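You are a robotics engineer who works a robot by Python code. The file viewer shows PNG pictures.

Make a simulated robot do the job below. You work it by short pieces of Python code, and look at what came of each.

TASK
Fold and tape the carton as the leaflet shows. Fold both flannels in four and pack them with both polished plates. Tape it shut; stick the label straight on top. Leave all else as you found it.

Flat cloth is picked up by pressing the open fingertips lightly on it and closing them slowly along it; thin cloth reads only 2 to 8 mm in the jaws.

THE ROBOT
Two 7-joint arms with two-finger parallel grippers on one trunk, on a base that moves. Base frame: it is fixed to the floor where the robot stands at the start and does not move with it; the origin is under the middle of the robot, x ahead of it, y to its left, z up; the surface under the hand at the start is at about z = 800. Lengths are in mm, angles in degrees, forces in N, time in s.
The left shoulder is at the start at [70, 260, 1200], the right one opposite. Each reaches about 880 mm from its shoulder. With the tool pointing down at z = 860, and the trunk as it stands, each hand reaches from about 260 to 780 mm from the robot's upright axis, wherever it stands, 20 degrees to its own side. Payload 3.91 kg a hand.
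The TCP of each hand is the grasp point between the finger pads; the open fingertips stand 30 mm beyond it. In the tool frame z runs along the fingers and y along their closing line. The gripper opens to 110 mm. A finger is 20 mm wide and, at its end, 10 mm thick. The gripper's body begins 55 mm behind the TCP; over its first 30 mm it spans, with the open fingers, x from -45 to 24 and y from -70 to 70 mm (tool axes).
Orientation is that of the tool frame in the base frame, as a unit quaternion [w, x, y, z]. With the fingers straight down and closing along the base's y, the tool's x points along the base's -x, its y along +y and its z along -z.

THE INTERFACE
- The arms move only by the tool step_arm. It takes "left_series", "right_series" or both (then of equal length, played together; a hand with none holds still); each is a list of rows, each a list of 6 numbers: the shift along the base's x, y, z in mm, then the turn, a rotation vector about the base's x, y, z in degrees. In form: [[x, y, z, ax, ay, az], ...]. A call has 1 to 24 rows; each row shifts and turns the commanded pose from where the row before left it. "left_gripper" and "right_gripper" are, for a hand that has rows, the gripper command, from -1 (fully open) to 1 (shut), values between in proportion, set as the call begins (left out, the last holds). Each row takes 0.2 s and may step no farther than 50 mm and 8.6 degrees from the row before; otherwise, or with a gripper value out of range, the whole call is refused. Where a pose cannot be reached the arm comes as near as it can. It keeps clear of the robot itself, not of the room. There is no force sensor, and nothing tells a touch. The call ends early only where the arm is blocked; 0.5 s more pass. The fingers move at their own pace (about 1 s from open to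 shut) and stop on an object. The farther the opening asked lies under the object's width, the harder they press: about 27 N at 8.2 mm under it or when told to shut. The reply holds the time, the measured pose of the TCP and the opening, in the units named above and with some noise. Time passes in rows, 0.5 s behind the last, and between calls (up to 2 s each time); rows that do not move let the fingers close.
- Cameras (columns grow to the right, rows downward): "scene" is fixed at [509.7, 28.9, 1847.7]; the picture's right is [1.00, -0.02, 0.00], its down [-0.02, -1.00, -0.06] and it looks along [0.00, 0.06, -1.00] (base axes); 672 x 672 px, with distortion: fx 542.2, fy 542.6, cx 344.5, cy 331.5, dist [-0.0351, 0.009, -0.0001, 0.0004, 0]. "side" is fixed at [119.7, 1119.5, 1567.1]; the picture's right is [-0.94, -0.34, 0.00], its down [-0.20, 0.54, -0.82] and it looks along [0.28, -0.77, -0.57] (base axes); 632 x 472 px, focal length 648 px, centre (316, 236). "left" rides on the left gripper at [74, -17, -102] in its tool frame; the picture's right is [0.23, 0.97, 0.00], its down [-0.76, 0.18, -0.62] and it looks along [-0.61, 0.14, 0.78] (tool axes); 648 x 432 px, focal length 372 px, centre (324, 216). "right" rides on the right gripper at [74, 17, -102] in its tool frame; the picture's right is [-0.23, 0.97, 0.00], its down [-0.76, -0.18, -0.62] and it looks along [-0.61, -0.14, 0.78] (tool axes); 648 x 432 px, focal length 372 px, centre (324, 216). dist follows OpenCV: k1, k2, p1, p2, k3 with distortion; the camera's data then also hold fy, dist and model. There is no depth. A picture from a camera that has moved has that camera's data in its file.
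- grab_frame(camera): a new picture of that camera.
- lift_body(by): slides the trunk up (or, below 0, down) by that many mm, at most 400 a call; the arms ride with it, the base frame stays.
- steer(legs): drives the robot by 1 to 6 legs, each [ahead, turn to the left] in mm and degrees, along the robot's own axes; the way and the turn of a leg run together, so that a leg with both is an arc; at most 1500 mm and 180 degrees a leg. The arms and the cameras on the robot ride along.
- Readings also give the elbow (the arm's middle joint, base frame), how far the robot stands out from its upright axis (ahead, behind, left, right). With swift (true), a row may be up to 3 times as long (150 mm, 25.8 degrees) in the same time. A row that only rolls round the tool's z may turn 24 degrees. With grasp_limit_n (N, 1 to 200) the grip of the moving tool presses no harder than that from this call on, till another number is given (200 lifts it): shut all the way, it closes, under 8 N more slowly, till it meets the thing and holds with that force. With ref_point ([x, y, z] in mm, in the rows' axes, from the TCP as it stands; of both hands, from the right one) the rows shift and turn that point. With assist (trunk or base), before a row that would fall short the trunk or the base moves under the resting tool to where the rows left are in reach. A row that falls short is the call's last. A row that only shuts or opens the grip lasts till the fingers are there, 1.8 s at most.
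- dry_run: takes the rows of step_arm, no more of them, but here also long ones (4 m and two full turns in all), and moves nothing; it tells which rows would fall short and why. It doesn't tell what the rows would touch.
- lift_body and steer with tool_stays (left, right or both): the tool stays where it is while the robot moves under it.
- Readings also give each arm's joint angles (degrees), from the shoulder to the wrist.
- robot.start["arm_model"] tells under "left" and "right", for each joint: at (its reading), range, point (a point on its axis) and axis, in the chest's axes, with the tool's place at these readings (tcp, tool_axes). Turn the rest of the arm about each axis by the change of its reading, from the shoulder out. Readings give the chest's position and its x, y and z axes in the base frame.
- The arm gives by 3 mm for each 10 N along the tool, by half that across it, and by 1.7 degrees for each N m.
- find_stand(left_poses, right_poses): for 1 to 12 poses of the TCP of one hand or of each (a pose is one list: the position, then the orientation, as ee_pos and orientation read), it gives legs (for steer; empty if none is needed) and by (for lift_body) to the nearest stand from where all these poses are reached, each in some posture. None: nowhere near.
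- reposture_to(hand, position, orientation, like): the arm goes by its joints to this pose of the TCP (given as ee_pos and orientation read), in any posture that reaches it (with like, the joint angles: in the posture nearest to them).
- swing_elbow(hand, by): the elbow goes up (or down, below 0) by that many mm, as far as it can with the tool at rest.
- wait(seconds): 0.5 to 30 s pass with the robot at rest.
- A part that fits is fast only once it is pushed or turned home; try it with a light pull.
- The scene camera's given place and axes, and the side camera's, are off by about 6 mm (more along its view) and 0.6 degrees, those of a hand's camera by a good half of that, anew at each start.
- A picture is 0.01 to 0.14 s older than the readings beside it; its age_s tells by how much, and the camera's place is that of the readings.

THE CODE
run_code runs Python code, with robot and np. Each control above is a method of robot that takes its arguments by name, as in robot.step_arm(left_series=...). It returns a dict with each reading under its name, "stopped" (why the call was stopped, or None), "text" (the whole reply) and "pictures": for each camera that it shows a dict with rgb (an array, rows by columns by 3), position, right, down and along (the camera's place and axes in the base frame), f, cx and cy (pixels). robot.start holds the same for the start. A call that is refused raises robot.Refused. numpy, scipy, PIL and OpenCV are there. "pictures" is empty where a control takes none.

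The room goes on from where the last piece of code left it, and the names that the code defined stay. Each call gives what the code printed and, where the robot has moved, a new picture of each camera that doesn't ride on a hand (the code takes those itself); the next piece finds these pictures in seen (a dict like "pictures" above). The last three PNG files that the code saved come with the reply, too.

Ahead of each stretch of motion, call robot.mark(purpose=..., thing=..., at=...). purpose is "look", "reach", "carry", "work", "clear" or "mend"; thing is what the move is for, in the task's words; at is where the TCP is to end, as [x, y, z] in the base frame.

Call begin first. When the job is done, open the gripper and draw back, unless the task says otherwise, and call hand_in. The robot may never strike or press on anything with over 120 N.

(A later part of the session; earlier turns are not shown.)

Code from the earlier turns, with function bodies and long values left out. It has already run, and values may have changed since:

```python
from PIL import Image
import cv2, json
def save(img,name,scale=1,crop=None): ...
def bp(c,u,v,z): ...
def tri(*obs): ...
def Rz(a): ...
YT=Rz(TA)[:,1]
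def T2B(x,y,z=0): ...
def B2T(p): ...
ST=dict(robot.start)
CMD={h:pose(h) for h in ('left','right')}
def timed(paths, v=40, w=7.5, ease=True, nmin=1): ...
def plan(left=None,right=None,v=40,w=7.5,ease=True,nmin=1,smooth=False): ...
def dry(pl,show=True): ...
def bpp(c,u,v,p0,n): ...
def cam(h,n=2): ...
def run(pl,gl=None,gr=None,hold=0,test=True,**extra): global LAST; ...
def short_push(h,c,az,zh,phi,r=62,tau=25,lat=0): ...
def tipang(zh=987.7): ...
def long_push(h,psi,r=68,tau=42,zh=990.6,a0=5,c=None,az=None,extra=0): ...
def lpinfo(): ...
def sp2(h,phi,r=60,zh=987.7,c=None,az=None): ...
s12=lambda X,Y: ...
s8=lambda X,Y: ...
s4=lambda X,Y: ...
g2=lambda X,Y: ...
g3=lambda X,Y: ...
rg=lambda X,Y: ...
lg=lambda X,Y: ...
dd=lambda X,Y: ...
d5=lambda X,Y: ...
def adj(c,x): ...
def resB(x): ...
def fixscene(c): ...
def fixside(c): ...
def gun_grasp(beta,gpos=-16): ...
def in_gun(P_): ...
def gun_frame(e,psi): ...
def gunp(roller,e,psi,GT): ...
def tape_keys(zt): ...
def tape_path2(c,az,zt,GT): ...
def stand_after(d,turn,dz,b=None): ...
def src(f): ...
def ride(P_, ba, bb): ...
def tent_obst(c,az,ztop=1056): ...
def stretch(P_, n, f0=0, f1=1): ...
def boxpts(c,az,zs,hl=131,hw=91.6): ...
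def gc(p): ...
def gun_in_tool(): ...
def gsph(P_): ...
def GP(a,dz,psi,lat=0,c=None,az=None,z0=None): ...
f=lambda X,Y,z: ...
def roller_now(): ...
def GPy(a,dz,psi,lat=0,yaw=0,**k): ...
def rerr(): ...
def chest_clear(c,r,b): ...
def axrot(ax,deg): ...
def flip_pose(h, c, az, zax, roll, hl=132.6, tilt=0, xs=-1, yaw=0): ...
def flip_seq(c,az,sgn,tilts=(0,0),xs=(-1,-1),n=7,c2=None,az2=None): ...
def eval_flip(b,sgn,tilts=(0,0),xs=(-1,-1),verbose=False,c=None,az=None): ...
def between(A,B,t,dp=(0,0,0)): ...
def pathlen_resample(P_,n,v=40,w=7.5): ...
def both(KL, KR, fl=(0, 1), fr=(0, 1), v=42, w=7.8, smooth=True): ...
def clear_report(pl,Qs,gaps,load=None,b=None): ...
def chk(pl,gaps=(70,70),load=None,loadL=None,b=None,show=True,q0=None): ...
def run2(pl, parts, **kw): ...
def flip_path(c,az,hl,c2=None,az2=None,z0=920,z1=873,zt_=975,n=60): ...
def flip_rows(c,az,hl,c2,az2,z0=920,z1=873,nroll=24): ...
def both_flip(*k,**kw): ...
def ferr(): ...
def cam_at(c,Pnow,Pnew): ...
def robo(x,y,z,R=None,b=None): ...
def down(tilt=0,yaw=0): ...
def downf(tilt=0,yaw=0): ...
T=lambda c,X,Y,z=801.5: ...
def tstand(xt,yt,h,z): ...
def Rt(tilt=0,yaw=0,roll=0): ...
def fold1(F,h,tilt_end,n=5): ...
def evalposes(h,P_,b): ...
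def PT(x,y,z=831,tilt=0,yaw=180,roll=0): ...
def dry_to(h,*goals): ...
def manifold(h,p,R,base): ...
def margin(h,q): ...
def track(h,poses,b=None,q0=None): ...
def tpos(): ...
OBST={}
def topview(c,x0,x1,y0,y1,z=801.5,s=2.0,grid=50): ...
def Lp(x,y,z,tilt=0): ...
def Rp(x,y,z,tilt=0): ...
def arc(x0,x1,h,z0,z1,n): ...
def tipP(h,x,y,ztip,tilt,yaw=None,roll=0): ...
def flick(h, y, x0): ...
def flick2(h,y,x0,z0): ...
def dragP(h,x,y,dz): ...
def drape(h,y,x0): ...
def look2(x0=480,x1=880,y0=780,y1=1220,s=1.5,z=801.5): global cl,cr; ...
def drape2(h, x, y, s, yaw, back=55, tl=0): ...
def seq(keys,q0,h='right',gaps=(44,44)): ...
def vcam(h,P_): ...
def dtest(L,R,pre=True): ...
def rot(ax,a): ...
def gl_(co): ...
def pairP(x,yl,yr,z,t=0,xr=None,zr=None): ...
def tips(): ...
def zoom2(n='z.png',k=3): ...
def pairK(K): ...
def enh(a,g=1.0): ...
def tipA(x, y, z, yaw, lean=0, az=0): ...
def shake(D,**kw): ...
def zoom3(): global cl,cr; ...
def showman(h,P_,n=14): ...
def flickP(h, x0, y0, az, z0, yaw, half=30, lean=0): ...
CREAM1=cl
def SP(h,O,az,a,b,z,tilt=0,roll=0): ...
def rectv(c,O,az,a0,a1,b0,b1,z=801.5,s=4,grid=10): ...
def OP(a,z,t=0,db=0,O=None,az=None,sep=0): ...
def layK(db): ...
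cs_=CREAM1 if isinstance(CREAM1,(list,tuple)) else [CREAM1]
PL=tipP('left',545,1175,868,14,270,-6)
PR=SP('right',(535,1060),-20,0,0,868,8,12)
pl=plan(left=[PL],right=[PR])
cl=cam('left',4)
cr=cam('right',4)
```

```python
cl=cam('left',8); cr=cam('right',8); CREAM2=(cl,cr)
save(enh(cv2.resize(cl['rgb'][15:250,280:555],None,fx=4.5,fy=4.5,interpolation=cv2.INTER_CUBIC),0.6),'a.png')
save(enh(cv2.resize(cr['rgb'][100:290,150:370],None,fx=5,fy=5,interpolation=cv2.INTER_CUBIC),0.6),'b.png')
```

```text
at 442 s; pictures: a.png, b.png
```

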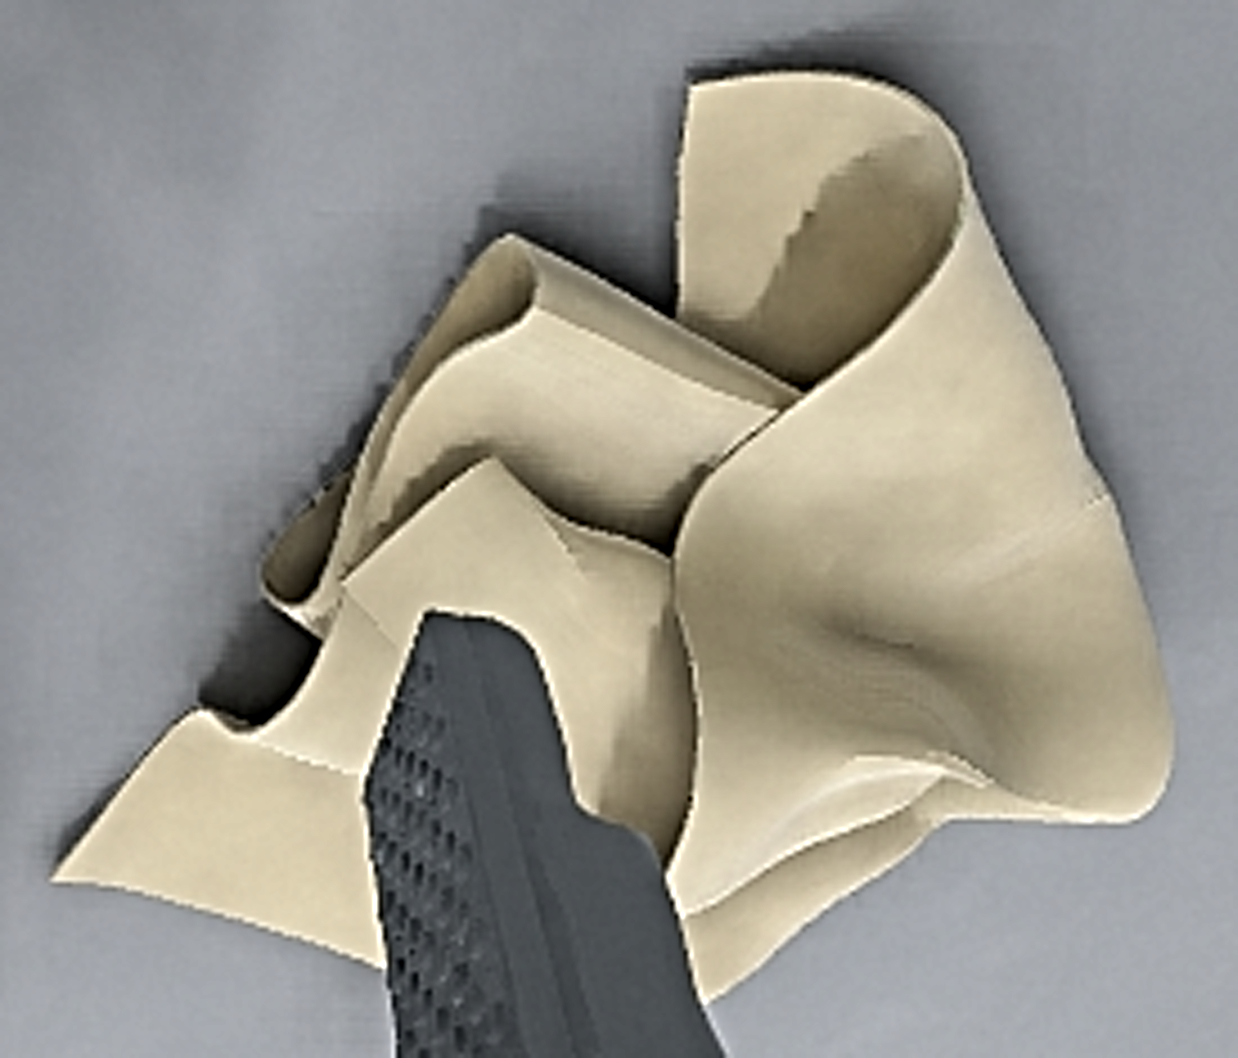

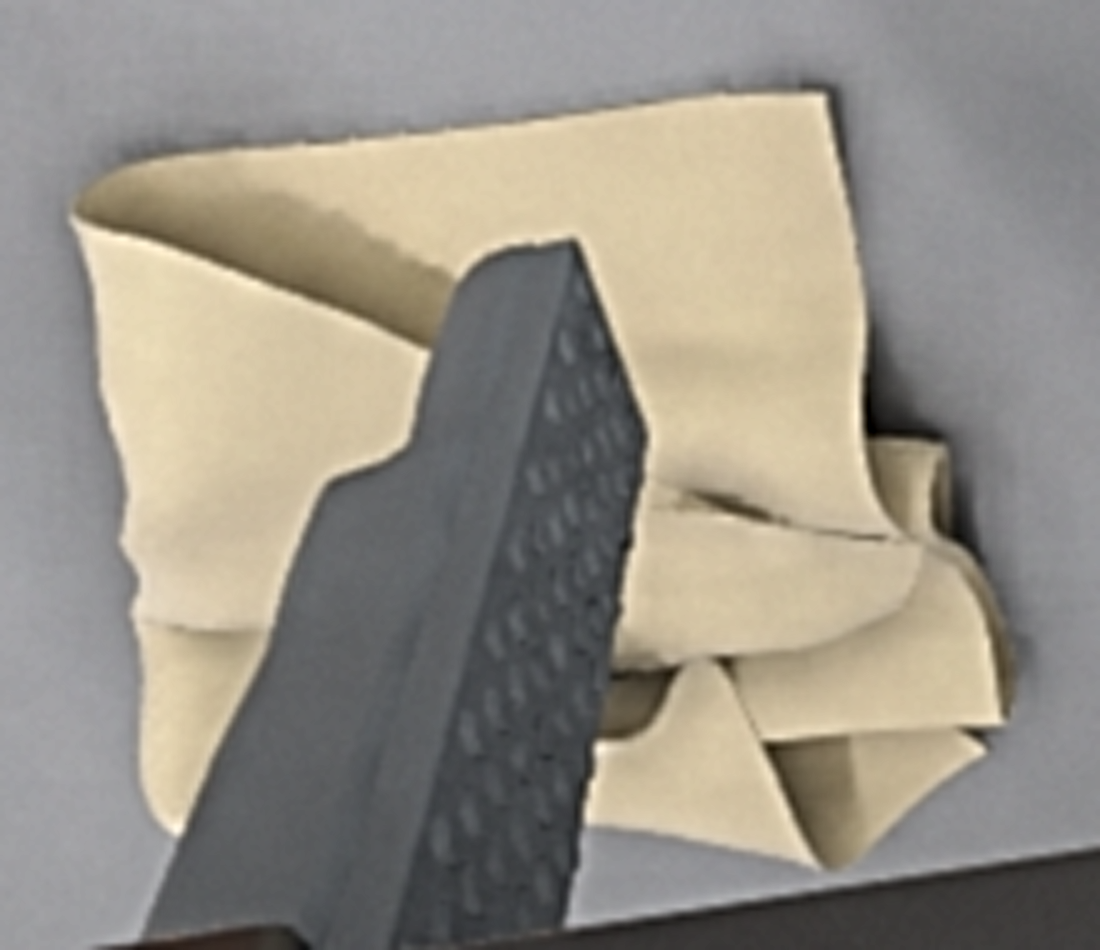

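```python
def zl(u,v): return (cl,280+u/4.5,15+v/4.5)
def zr_(u,v): return (cr,150+u/5,100+v/5)
for nm,a_,b_ in (('A',(52,880),(828,93)),('C',(345,583),(918,545)),('B',(692,88),(985,748))):
    p,e=tri(zl(*a_),zr_(*b_)); print(nm,B2T(p).round(1),e)
OA=(565,1079.5); AZA=-21
q=None
for roll in (4,8,12):
    P1=SP('right',OA,AZA,32,12,830,0,roll); P2=SP('right',OA,AZA,32,12,801,0,roll)
    PL=tipP('left',545,1215,885,14,270,-12)
    pl=both([PL],[P1,P2]); chk(pl,gaps=(44,44)); print(dry(pl,False)['text'][:300])
```

```text
A [ 563.9 1079.6  802.7] [0.4, 0.4]
C [ 590.8 1144.8  812.6] [0.3, 0.3]
B [ 617.2 1207.7  802.1] [0.3, 0.3]
n 4 {'pair': (38, 0), 'Rtable': (-3, 3)} {'left': (29, [68, 43, -118, 107, -31, -30, 46]), 'right': (0, [42, -22, -45, 21, -33, -56, 8])}
right hand would fall short: row 3, 4 (row 3: the arm would meet the robot's body; short by 15.0 mm and 2.0 degrees; the last pose is in reach with the trunk moved by -100.0 mm; with assist the robot looks for a place from which the rows are in reach)
n 4 {'pair': (39, 0), 'Rtable': (-3, 3)} {'left': (29, [68, 43, -118, 107, -31, -30, 46]), 'right': (0, [48, -22, -71, 16, -47, -33, 35])}
right hand would fall short: row 4 (row 4: the arm would meet the robot's body; short by 16.0 mm and 0.0 degrees; the last pose is in reach with the trunk moved by -50.0 mm; with assist the robot looks for a place from which the rows are in reach)
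n 4 {'pair': (40, 0), 'Rtable': (-3, 3)} {'left': (29, [68, 43, -118, 107, -31, -30, 46]), 'right': (6, [51, -17, -92, 29, -49, -19, 57])}
every row is in reach
at 442 s; pictures: scene, side
```

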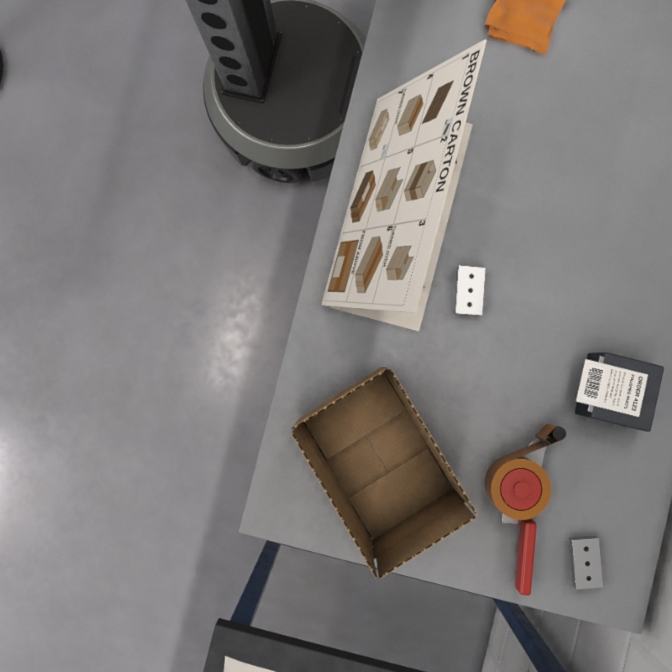

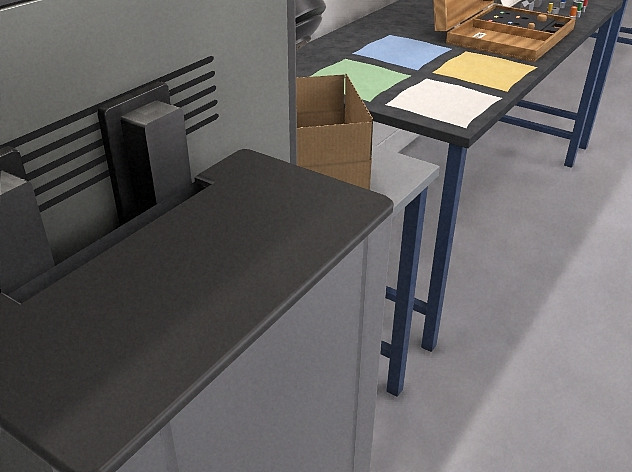

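```python
OA=(564.5,1079.5)
P1=SP('right',OA,AZA,30,13,828,0,15); P2=SP('right',OA,AZA,31.5,13,806,0,15); P3=SP('right',OA,AZA,31.5,13,800.5,0,15)
PL=tipP('left',545,1195,880,14,270,-10)
pl=both([PL],[P1,P2]); pl['left'].append(PL); pl['right'].append(P3)
chk(pl,gaps=(44,44))
robot.mark(purpose='mend',thing='cream flannel',at=P3[0].tolist())
run(pl); print(tips())
zoom3()
Image.fromarray(np.hstack([rectv(cl,OA,AZA,-30,110,-30,110),rectv(cr,OA,AZA,-30,110,-30,110)])).save('t.png')
```

```text
n 5 {'pair': (38, 0), 'Ltable': (59, 0), 'Rtable': (-4, 4)} {'left': (29, [68, 39, -117, 106, -35, -34, 51]), 'right': (10, [51, -13, -92, 36, -47, -20, 58])}
err {'left': ([0.3, -0.5, 0.7], 0.3, 44.1), 'right': ([1.4, 0.7, 3.0], 0.1, 44.1)}
left joints allow a turn about the tool's z of: [230.0, -130.0]
right joints allow a turn about the tool's z of: [130.0, -280.0]
[[545.5, 1194.7, 880.7], [599.7, 1081.4, 803.5]]
at 443 s; pictures: scene, side, z.png, t.png
```

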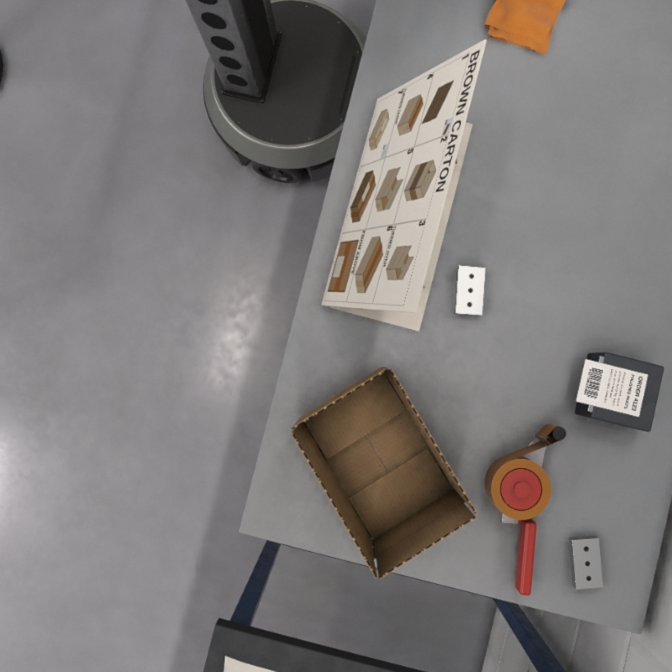

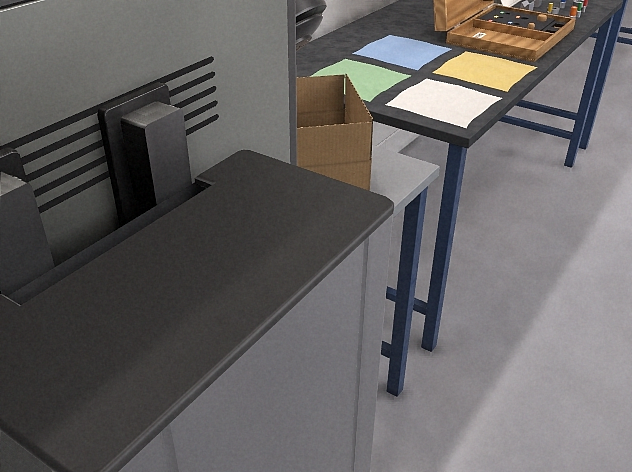

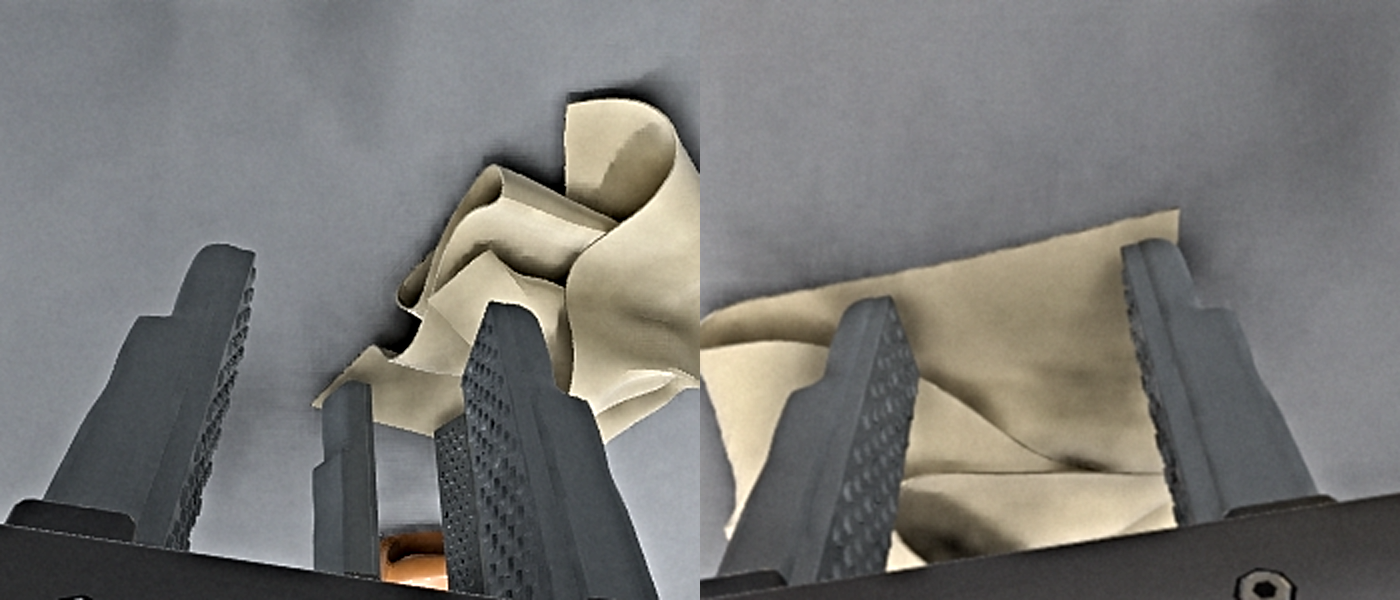

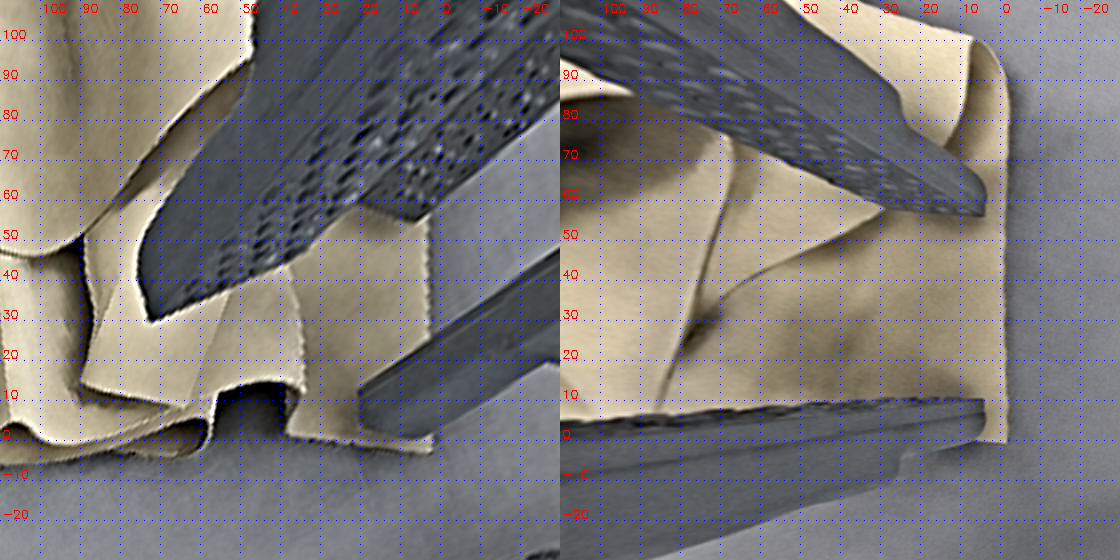

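```python
robot.mark(purpose='mend',thing='cream flannel',at=CMD['right'][0].tolist())
run({'right':[CMD['right']]},gr=0,test=False,grasp_limit_n=7)
zoom3()
```

```text
err {'right': ([1.5, 1.1, 3.0], 0.2, 2.3)}
right joints allow a turn about the tool's z of: [130.0, -280.0]
at 447 s; pictures: scene, side, z.png
```

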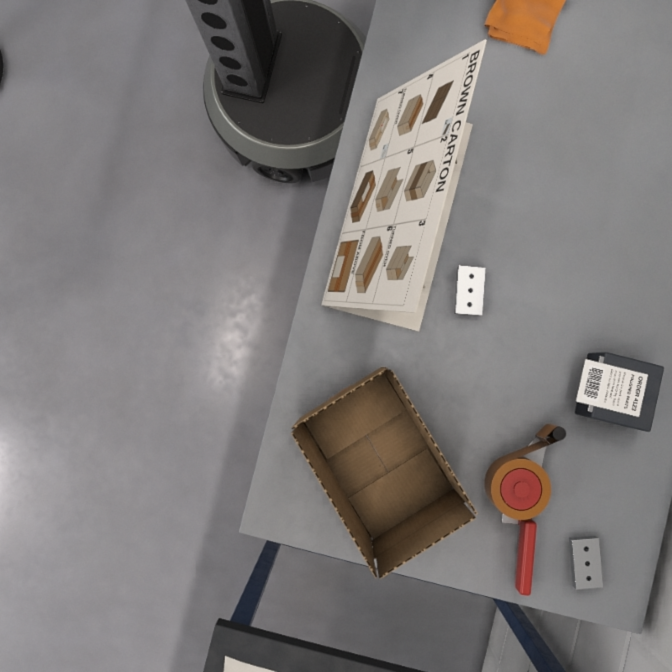

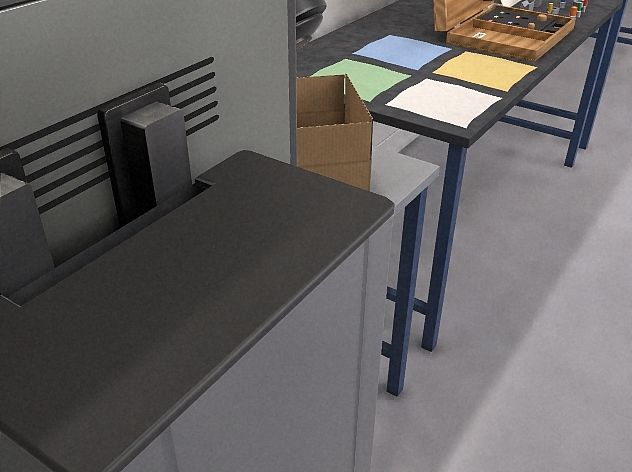

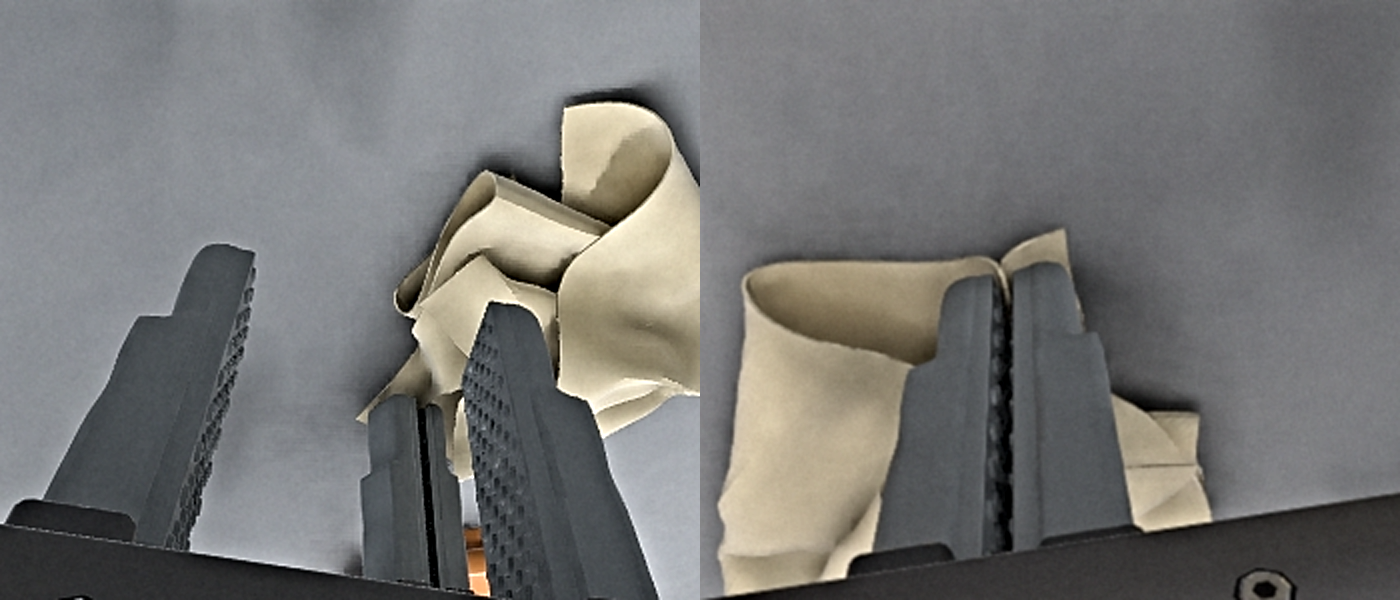

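```python
K=[SP('right',(594,1076),-21,0,0,815,0,15),SP('right',(545,1030),-20,0,0,826,2,12),SP('right',(500,975),-18,0,0,828,3,8),SP('right',(478,925),-15,0,0,828,4,5)]
PL=tipP('left',520,1165,890,12,270,-8)
pl=both([PL],K,fl=(0.3,1),v=24); chk(pl,gaps=(44,2))
robot.mark(purpose='mend',thing='cream flannel',at=K[-1][0].tolist())
run(pl,grasp_limit_n=14); print(tips())
look2(420,800,880,1240,1.9)
```

```text
n 10 {'Rtable': (6, 0)} {'left': (29, [68, 34, -115, 110, -45, -38, 63]), 'right': (12, [47, 12, -92, 89, -69, -45, 83])}
err {'left': ([0.5, -0.2, 0.0], 0.2, 44.1), 'right': ([1.2, 0.7, 1.2], 0.3, 2.3)}
left joints allow a turn about the tool's z of: [240.0, -120.0]
right joints allow a turn about the tool's z of: [100.0, -280.0]
[[520.6, 1164.8, 890.1], [478.9, 926.1, 829.2]]
at 450 s; pictures: scene, side, t.png, h.png
```

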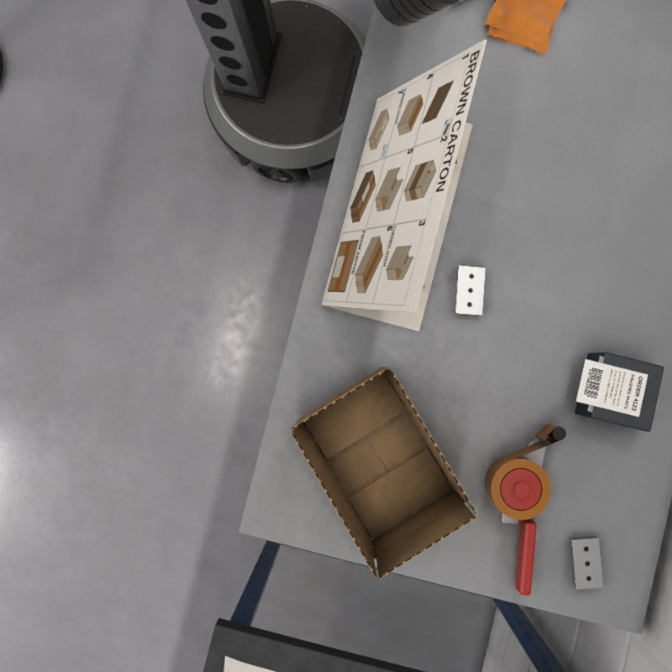

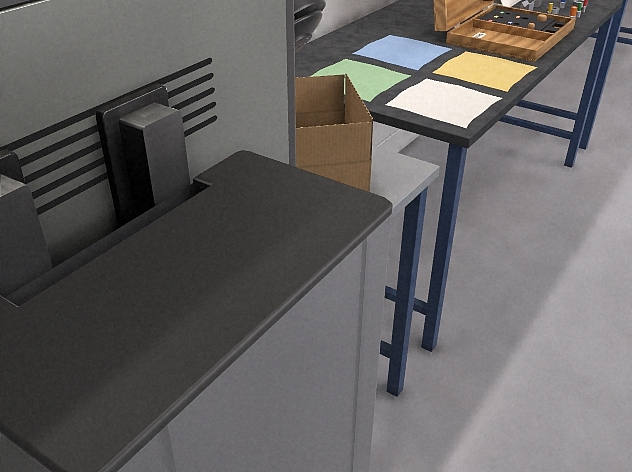

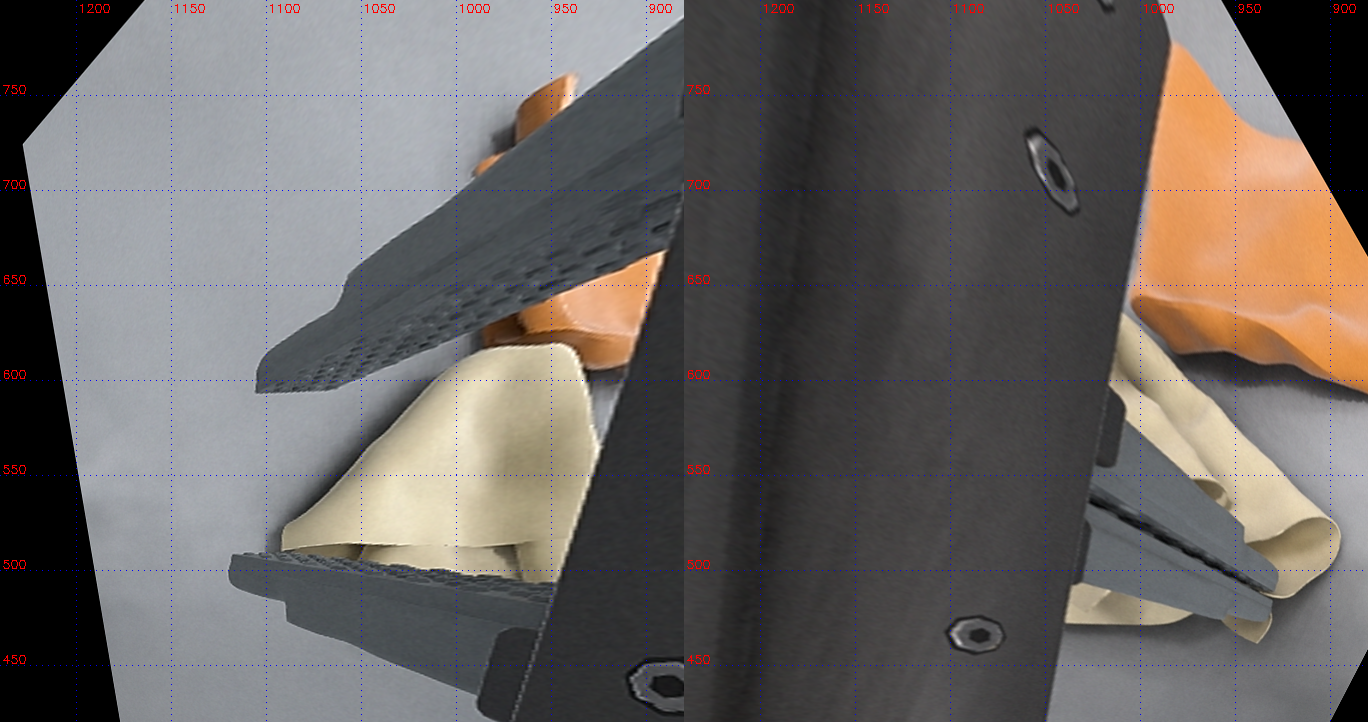

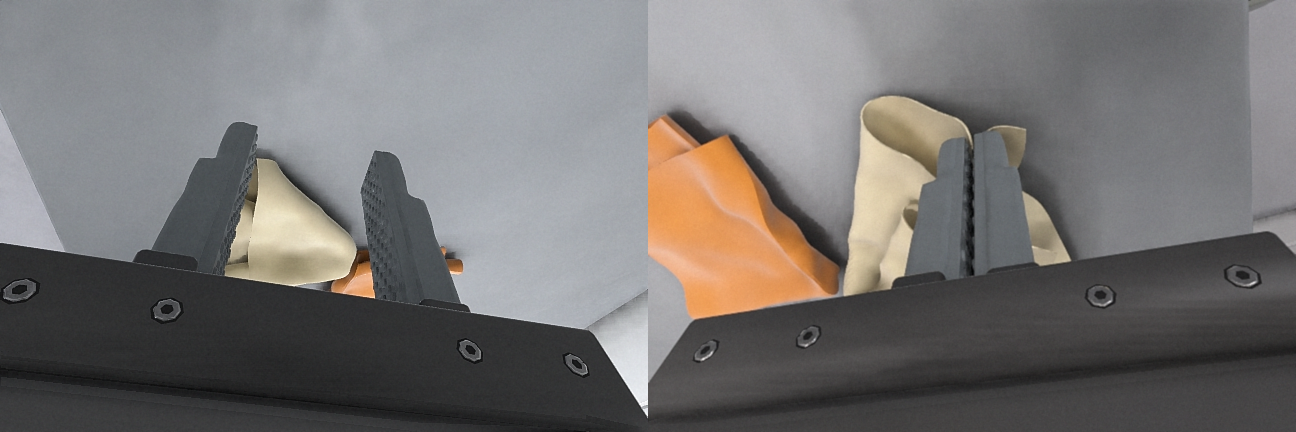

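```python
for (x,y,z,t,r) in [(520,950,1140,4,15),(520,950,1140,10,30),(540,950,1140,15,40),(540,950,1160,20,25)]:
    K=[SP('right',(492,940),-12,0,0,900,4,8),SP('right',(510,950),-8,0,0,1020,t*0.7,r*0.7),SP('right',(x,y),0,0,0,z,t,r)]
    PL=tipP('left',520,1130,925,5,270,-48)
    pl=both([PL],K,v=35); chk(pl,gaps=(44,2)); print(dry(pl,False)['text'][:300])
```

```text
n 11 {'Rtable': (36, 0)} {'left': (30, [59, 49, -108, 101, -16, 7, 36]), 'right': (0, [86, 16, -84, 123, -83, -8, 106])}
every row is in reach
n 11 {'Rtable': (36, 0)} {'left': (30, [59, 49, -108, 101, -16, 7, 36]), 'right': (5, [75, 26, -75, 131, -77, -20, 95])}
every row is in reach
n 11 {'Rtable': (36, 0)} {'left': (30, [59, 49, -108, 101, -16, 7, 36]), 'right': (6, [67, 34, -71, 129, -63, -23, 76])}
every row is in reach
n 11 {'Rtable': (37, 0)} {'left': (30, [59, 49, -108, 101, -16, 7, 36]), 'right': (0, [84, 21, -82, 134, -80, -27, 104])}
every row is in reach
at 450 s; pictures: scene, side
```

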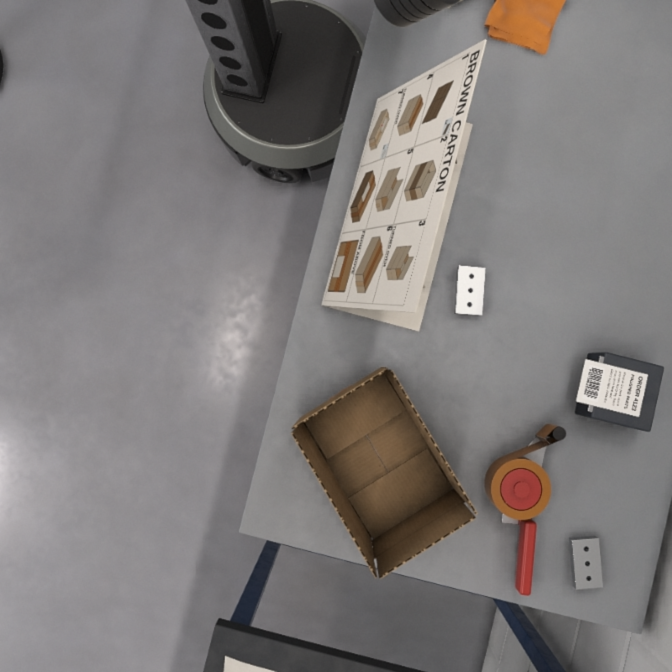

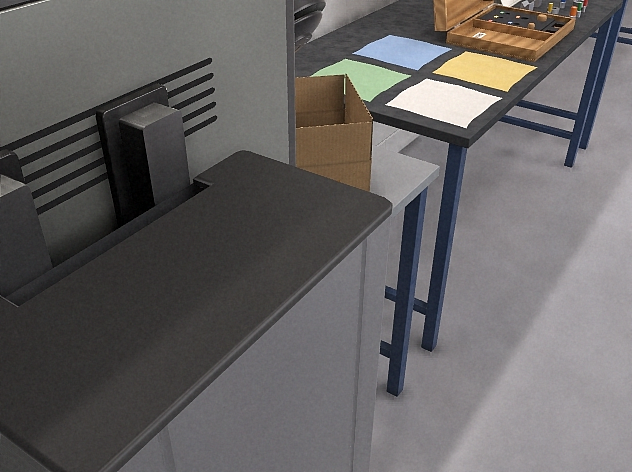

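```python
K=[SP('right',(492,945),-12,0,0,900,4,8),SP('right',(510,958),-8,0,0,1020,7,18),SP('right',(525,950),0,0,0,1145,10,28)]
PL=tipP('left',520,1125,930,5,270,-48)
pl=both([PL],K,v=30); chk(pl,gaps=(60,2))
robot.mark(purpose='mend',thing='cream flannel',at=K[-1][0].tolist())
run(pl,gl=60,hold=2); print(tips())
cl=cam('left',3); cr=cam('right',3)
Image.fromarray(np.hstack([enh(c['rgb'],0.5) for c in (cl,cr)])).save('h.png')
```

```text
n 12 {'Rtable': (35, 0)} {'left': (30, [59, 48, -108, 102, -16, 6, 37]), 'right': (1, [77, 24, -76, 130, -78, -19, 97])}
err {'left': ([1.4, -0.9, 0.0], 0.5, 60.0), 'right': ([1.4, 1.0, 0.9], 0.4, 2.3)}
left joints allow a turn about the tool's z of: [220.0, -140.0]
right joints allow a turn about the tool's z of: [70.0, -270.0]
[[521.6, 1124.5, 929.9], [526.1, 951.3, 1145.9]]
at 453 s; pictures: scene, side, h.png
```

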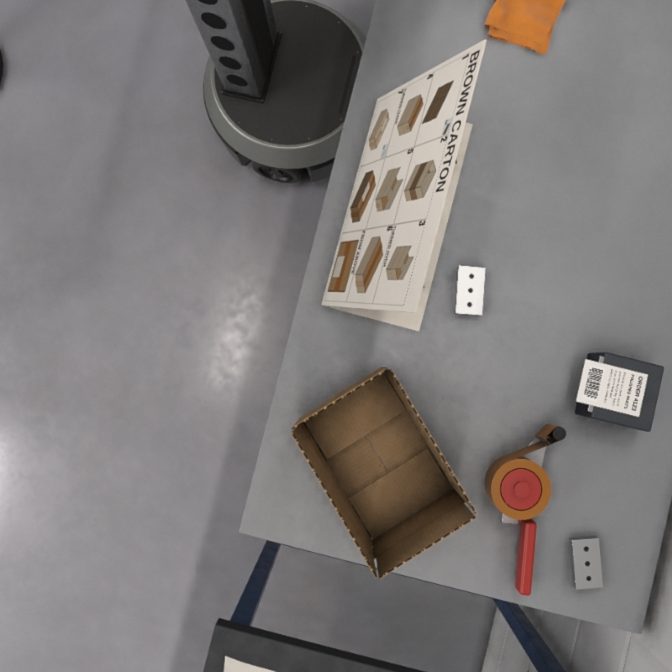

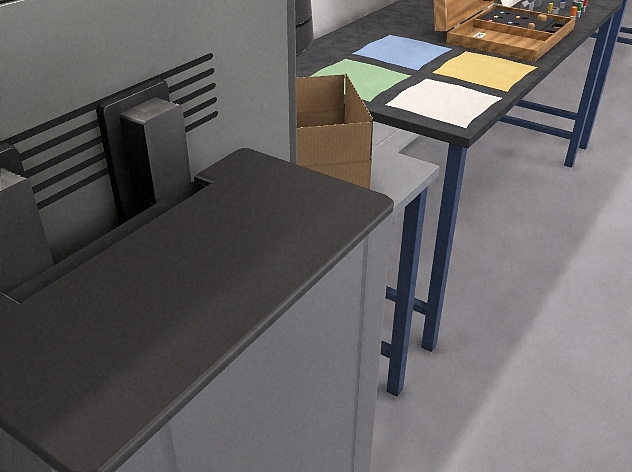

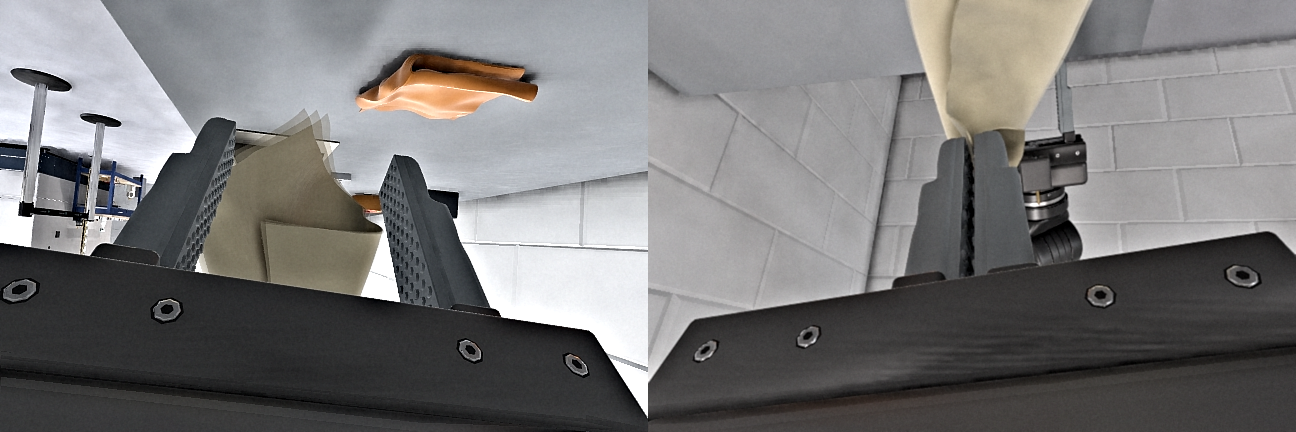

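```python
print(OBST.keys()); print({k:v for k,v in ST.items() if 'elbow' in k}); print([B2T(np.array(v,float)).round() for k,v in ST.items() if 'elbow' in k])
cl=cam('left',4); cr=cam('right',4); HANG1=(cl,cr)
save(enh(cv2.resize(cl['rgb'][60:320,160:460],None,fx=3.5,fy=3.5,interpolation=cv2.INTER_CUBIC),0.8)[::-1,::-1].copy(),'a.png')
save(enh(cv2.resize(cr['rgb'],None,fx=2,fy=2,interpolation=cv2.INTER_CUBIC),0.8),'b.png')
print(B2T(cl['position']),B2T(cr['position']))
```

```text
dict_keys([])
{'left_elbow': [776.0, 1344.0, 1281.0], 'right_elbow': [664.0, 428.0, 1392.0]}
[array([ 407., 1498., 1281.]), array([ 533.,  583., 1392.])]
[ 505.1 1270.3  961. ] [ 496.5  823.5 1223.9]
at 456 s; pictures: a.png, b.png
```

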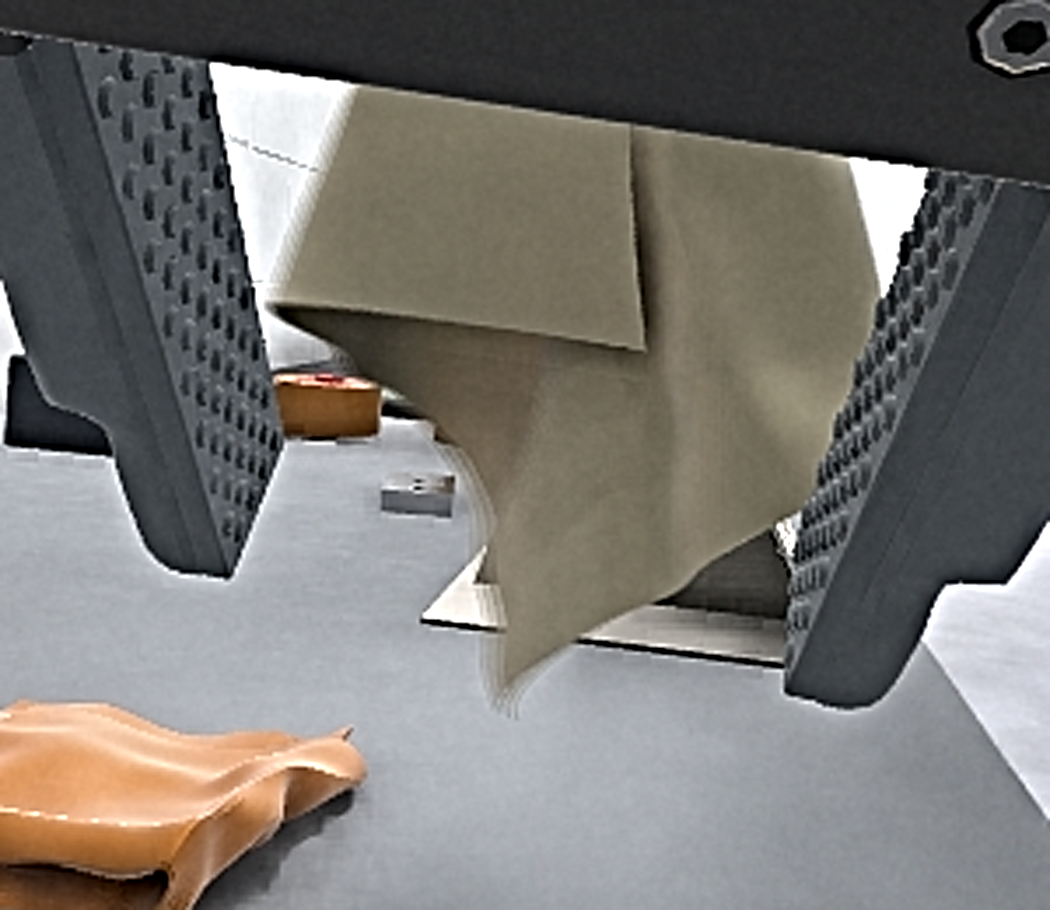

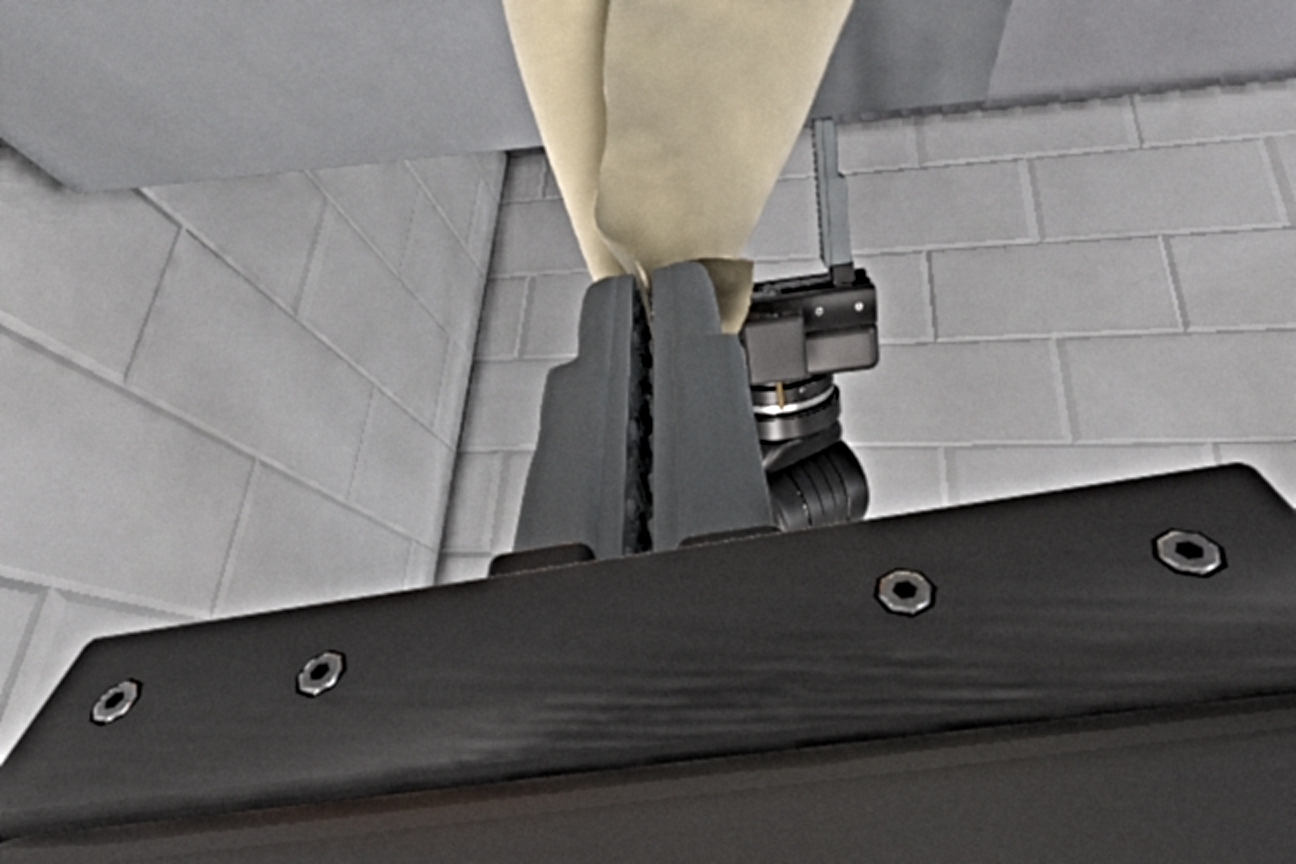

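```python
print('wall',B2T(bp(cr,550,46,0)).round())
def fl(u,v): return (160+(1050-u)/3.5,60+(910-v)/3.5)
for nm,uv in dict(D=(645,350),edge_top=(630,130),fold=(272,303),B=(505,712),near=(880,300)).items():
    print(nm,[B2T(bpp(cl,*fl(*uv),T2B(0,y,0),YT)).round().tolist() for y in (940,960,980,1000)])
print(robot.start['arm_model']['right'].keys() if isinstance(robot.start['arm_model']['right'],dict) else '')
def LH(x,y,z,az,lean):
    # left hand, fingertips at (x,y,z), pointing to table azimuth az, leaning from the vertical by lean, camera underneath
    R=Rz(az+90)@Rt(0,270,-lean); return (T2B(x,y,z)-30*R[:,2],R)
for az,t,r in [(-50,-12,22),(-50,-18,18),(-60,-18,15),(-60,-22,15),(-70,-22,10)]:
    PR=SP('right',(535,955),az,0,0,1145,t,r); pl=plan(right=[PR],w=5); chk(pl,gaps=(60,2)); print(dry(pl,False)['text'][:200])
for az in (-45,-55,-65):
  for lean in (60,75):
    PL=LH(500,1040,925,az,lean); pl=plan(left=[PL]); chk(pl,gaps=(60,2)); print(az,lean,dry(pl,False)['text'][:200])
```

```text
wall [ -81. 2078.    0.]
D [[514.0, 940.0, 947.0], [513.0, 960.0, 948.0], [513.0, 980.0, 949.0], [512.0, 1000.0, 950.0]]
edge_top [[522.0, 940.0, 1002.0], [521.0, 960.0, 999.0], [520.0, 980.0, 997.0], [519.0, 1000.0, 994.0]]
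fold [[612.0, 940.0, 951.0], [605.0, 960.0, 952.0], [599.0, 980.0, 952.0], [592.0, 1000.0, 953.0]]
B [[541.0, 940.0, 851.0], [539.0, 960.0, 857.0], [537.0, 980.0, 864.0], [535.0, 1000.0, 871.0]]
near [[458.0, 940.0, 965.0], [461.0, 960.0, 964.0], [464.0, 980.0, 964.0], [467.0, 1000.0, 964.0]]
dict_keys(['at', 'range', 'point', 'axis', 'slides', 'tcp', 'tool_axes'])
n 12 {} {'right': (13, [88, 21, -90, 127, -71, -17, 155])}
every row is in reach
n 13 {} {'right': (14, [86, 23, -87, 122, -68, -9, 150])}
every row is in reach
n 15 {} {'right': (10, [88, 22, -89, 123, -70, -10, 162])}
every row is in reach
n 15 {} {'right': (13, [86, 24, -87, 122, -67, -9, 159])}
every row is in reach
n 17 {} {'right': (3, [87, 23, -88, 121, -69, -7, 169])}
every row is in reach
n 8 {} {'left': (33, [28, 39, -100, 111, 32, -29, 34])}
-45 60 every row is in reach
n 8 {} {'left': (37, [21, 37, -98, 101, 41, -7, 31])}
-45 75 every row is in reach
n 6 {} {'left': (34, [35, 42, -102, 110, 21, -21, 40])}
-55 60 every row is in reach
n 7 {} {'left': (37, [26, 40, -100, 100, 31, 0, 36])}
-55 75 every row is in reach
n 5 {} {'left': (37, [40, 43, -104, 107, 11, -12, 43])}
-65 60 every row is in reach
n 6 {} {'left': (37, [32, 41, -101, 97, 22, 9, 38])}
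-65 75 every row is in reach
at 458 s; pictures: scene, side
```

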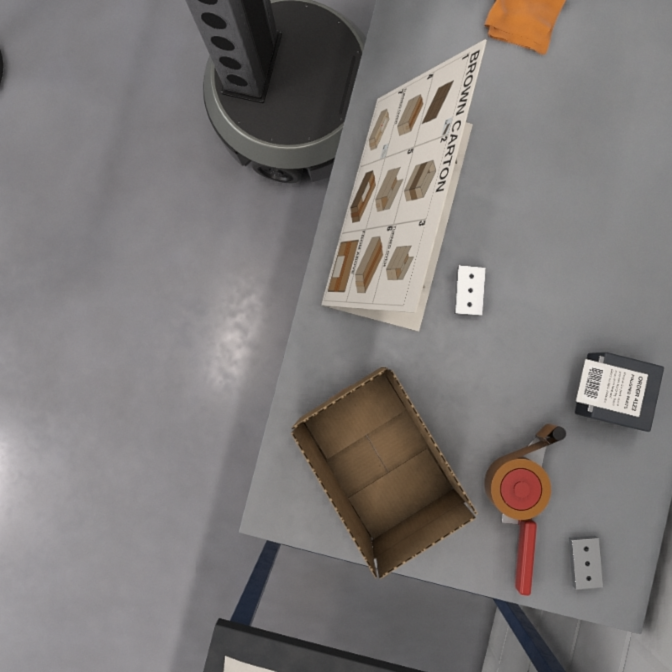

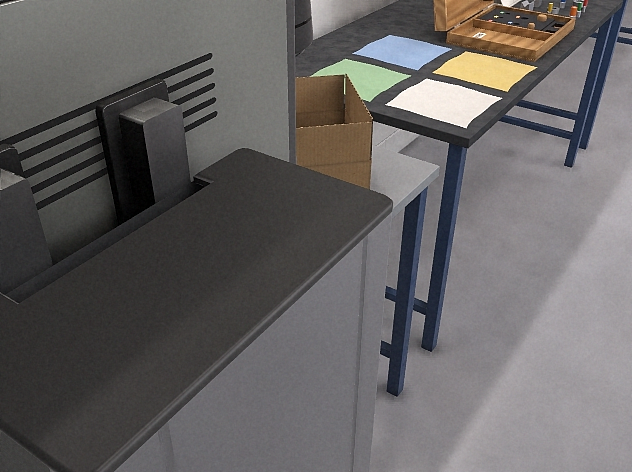

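```python
PR=SP('right',(535,950),-55,0,0,1130,-19,17); pl=plan(right=[PR],w=5); chk(pl,gaps=(60,2))
robot.mark(purpose='mend',thing='cream flannel',at=PR[0].tolist())
run(pl,hold=2); print(tips())
cl=cam('left',4); cr=cam('right',4); HANG2=(cl,cr)
save(enh(cv2.resize(cl['rgb'][20:320,160:460],None,fx=3.5,fy=3.5,interpolation=cv2.INTER_CUBIC),0.8)[::-1,::-1].copy(),'a.png')
save(enh(cv2.resize(cr['rgb'][0:300,130:500],None,fx=3,fy=3,interpolation=cv2.INTER_CUBIC),0.8),'b.png')
```

```text
n 14 {} {'right': (14, [84, 24, -88, 122, -68, -11, 153])}
err {'right': ([1.3, 1.6, 1.1], 0.3, 2.3)}
right joints allow a turn about the tool's z of: [20.0, -320.0]
[[521.5, 1124.5, 930.3], [535.9, 951.9, 1131.1]]
at 462 s; pictures: scene, side, a.png, b.png
```

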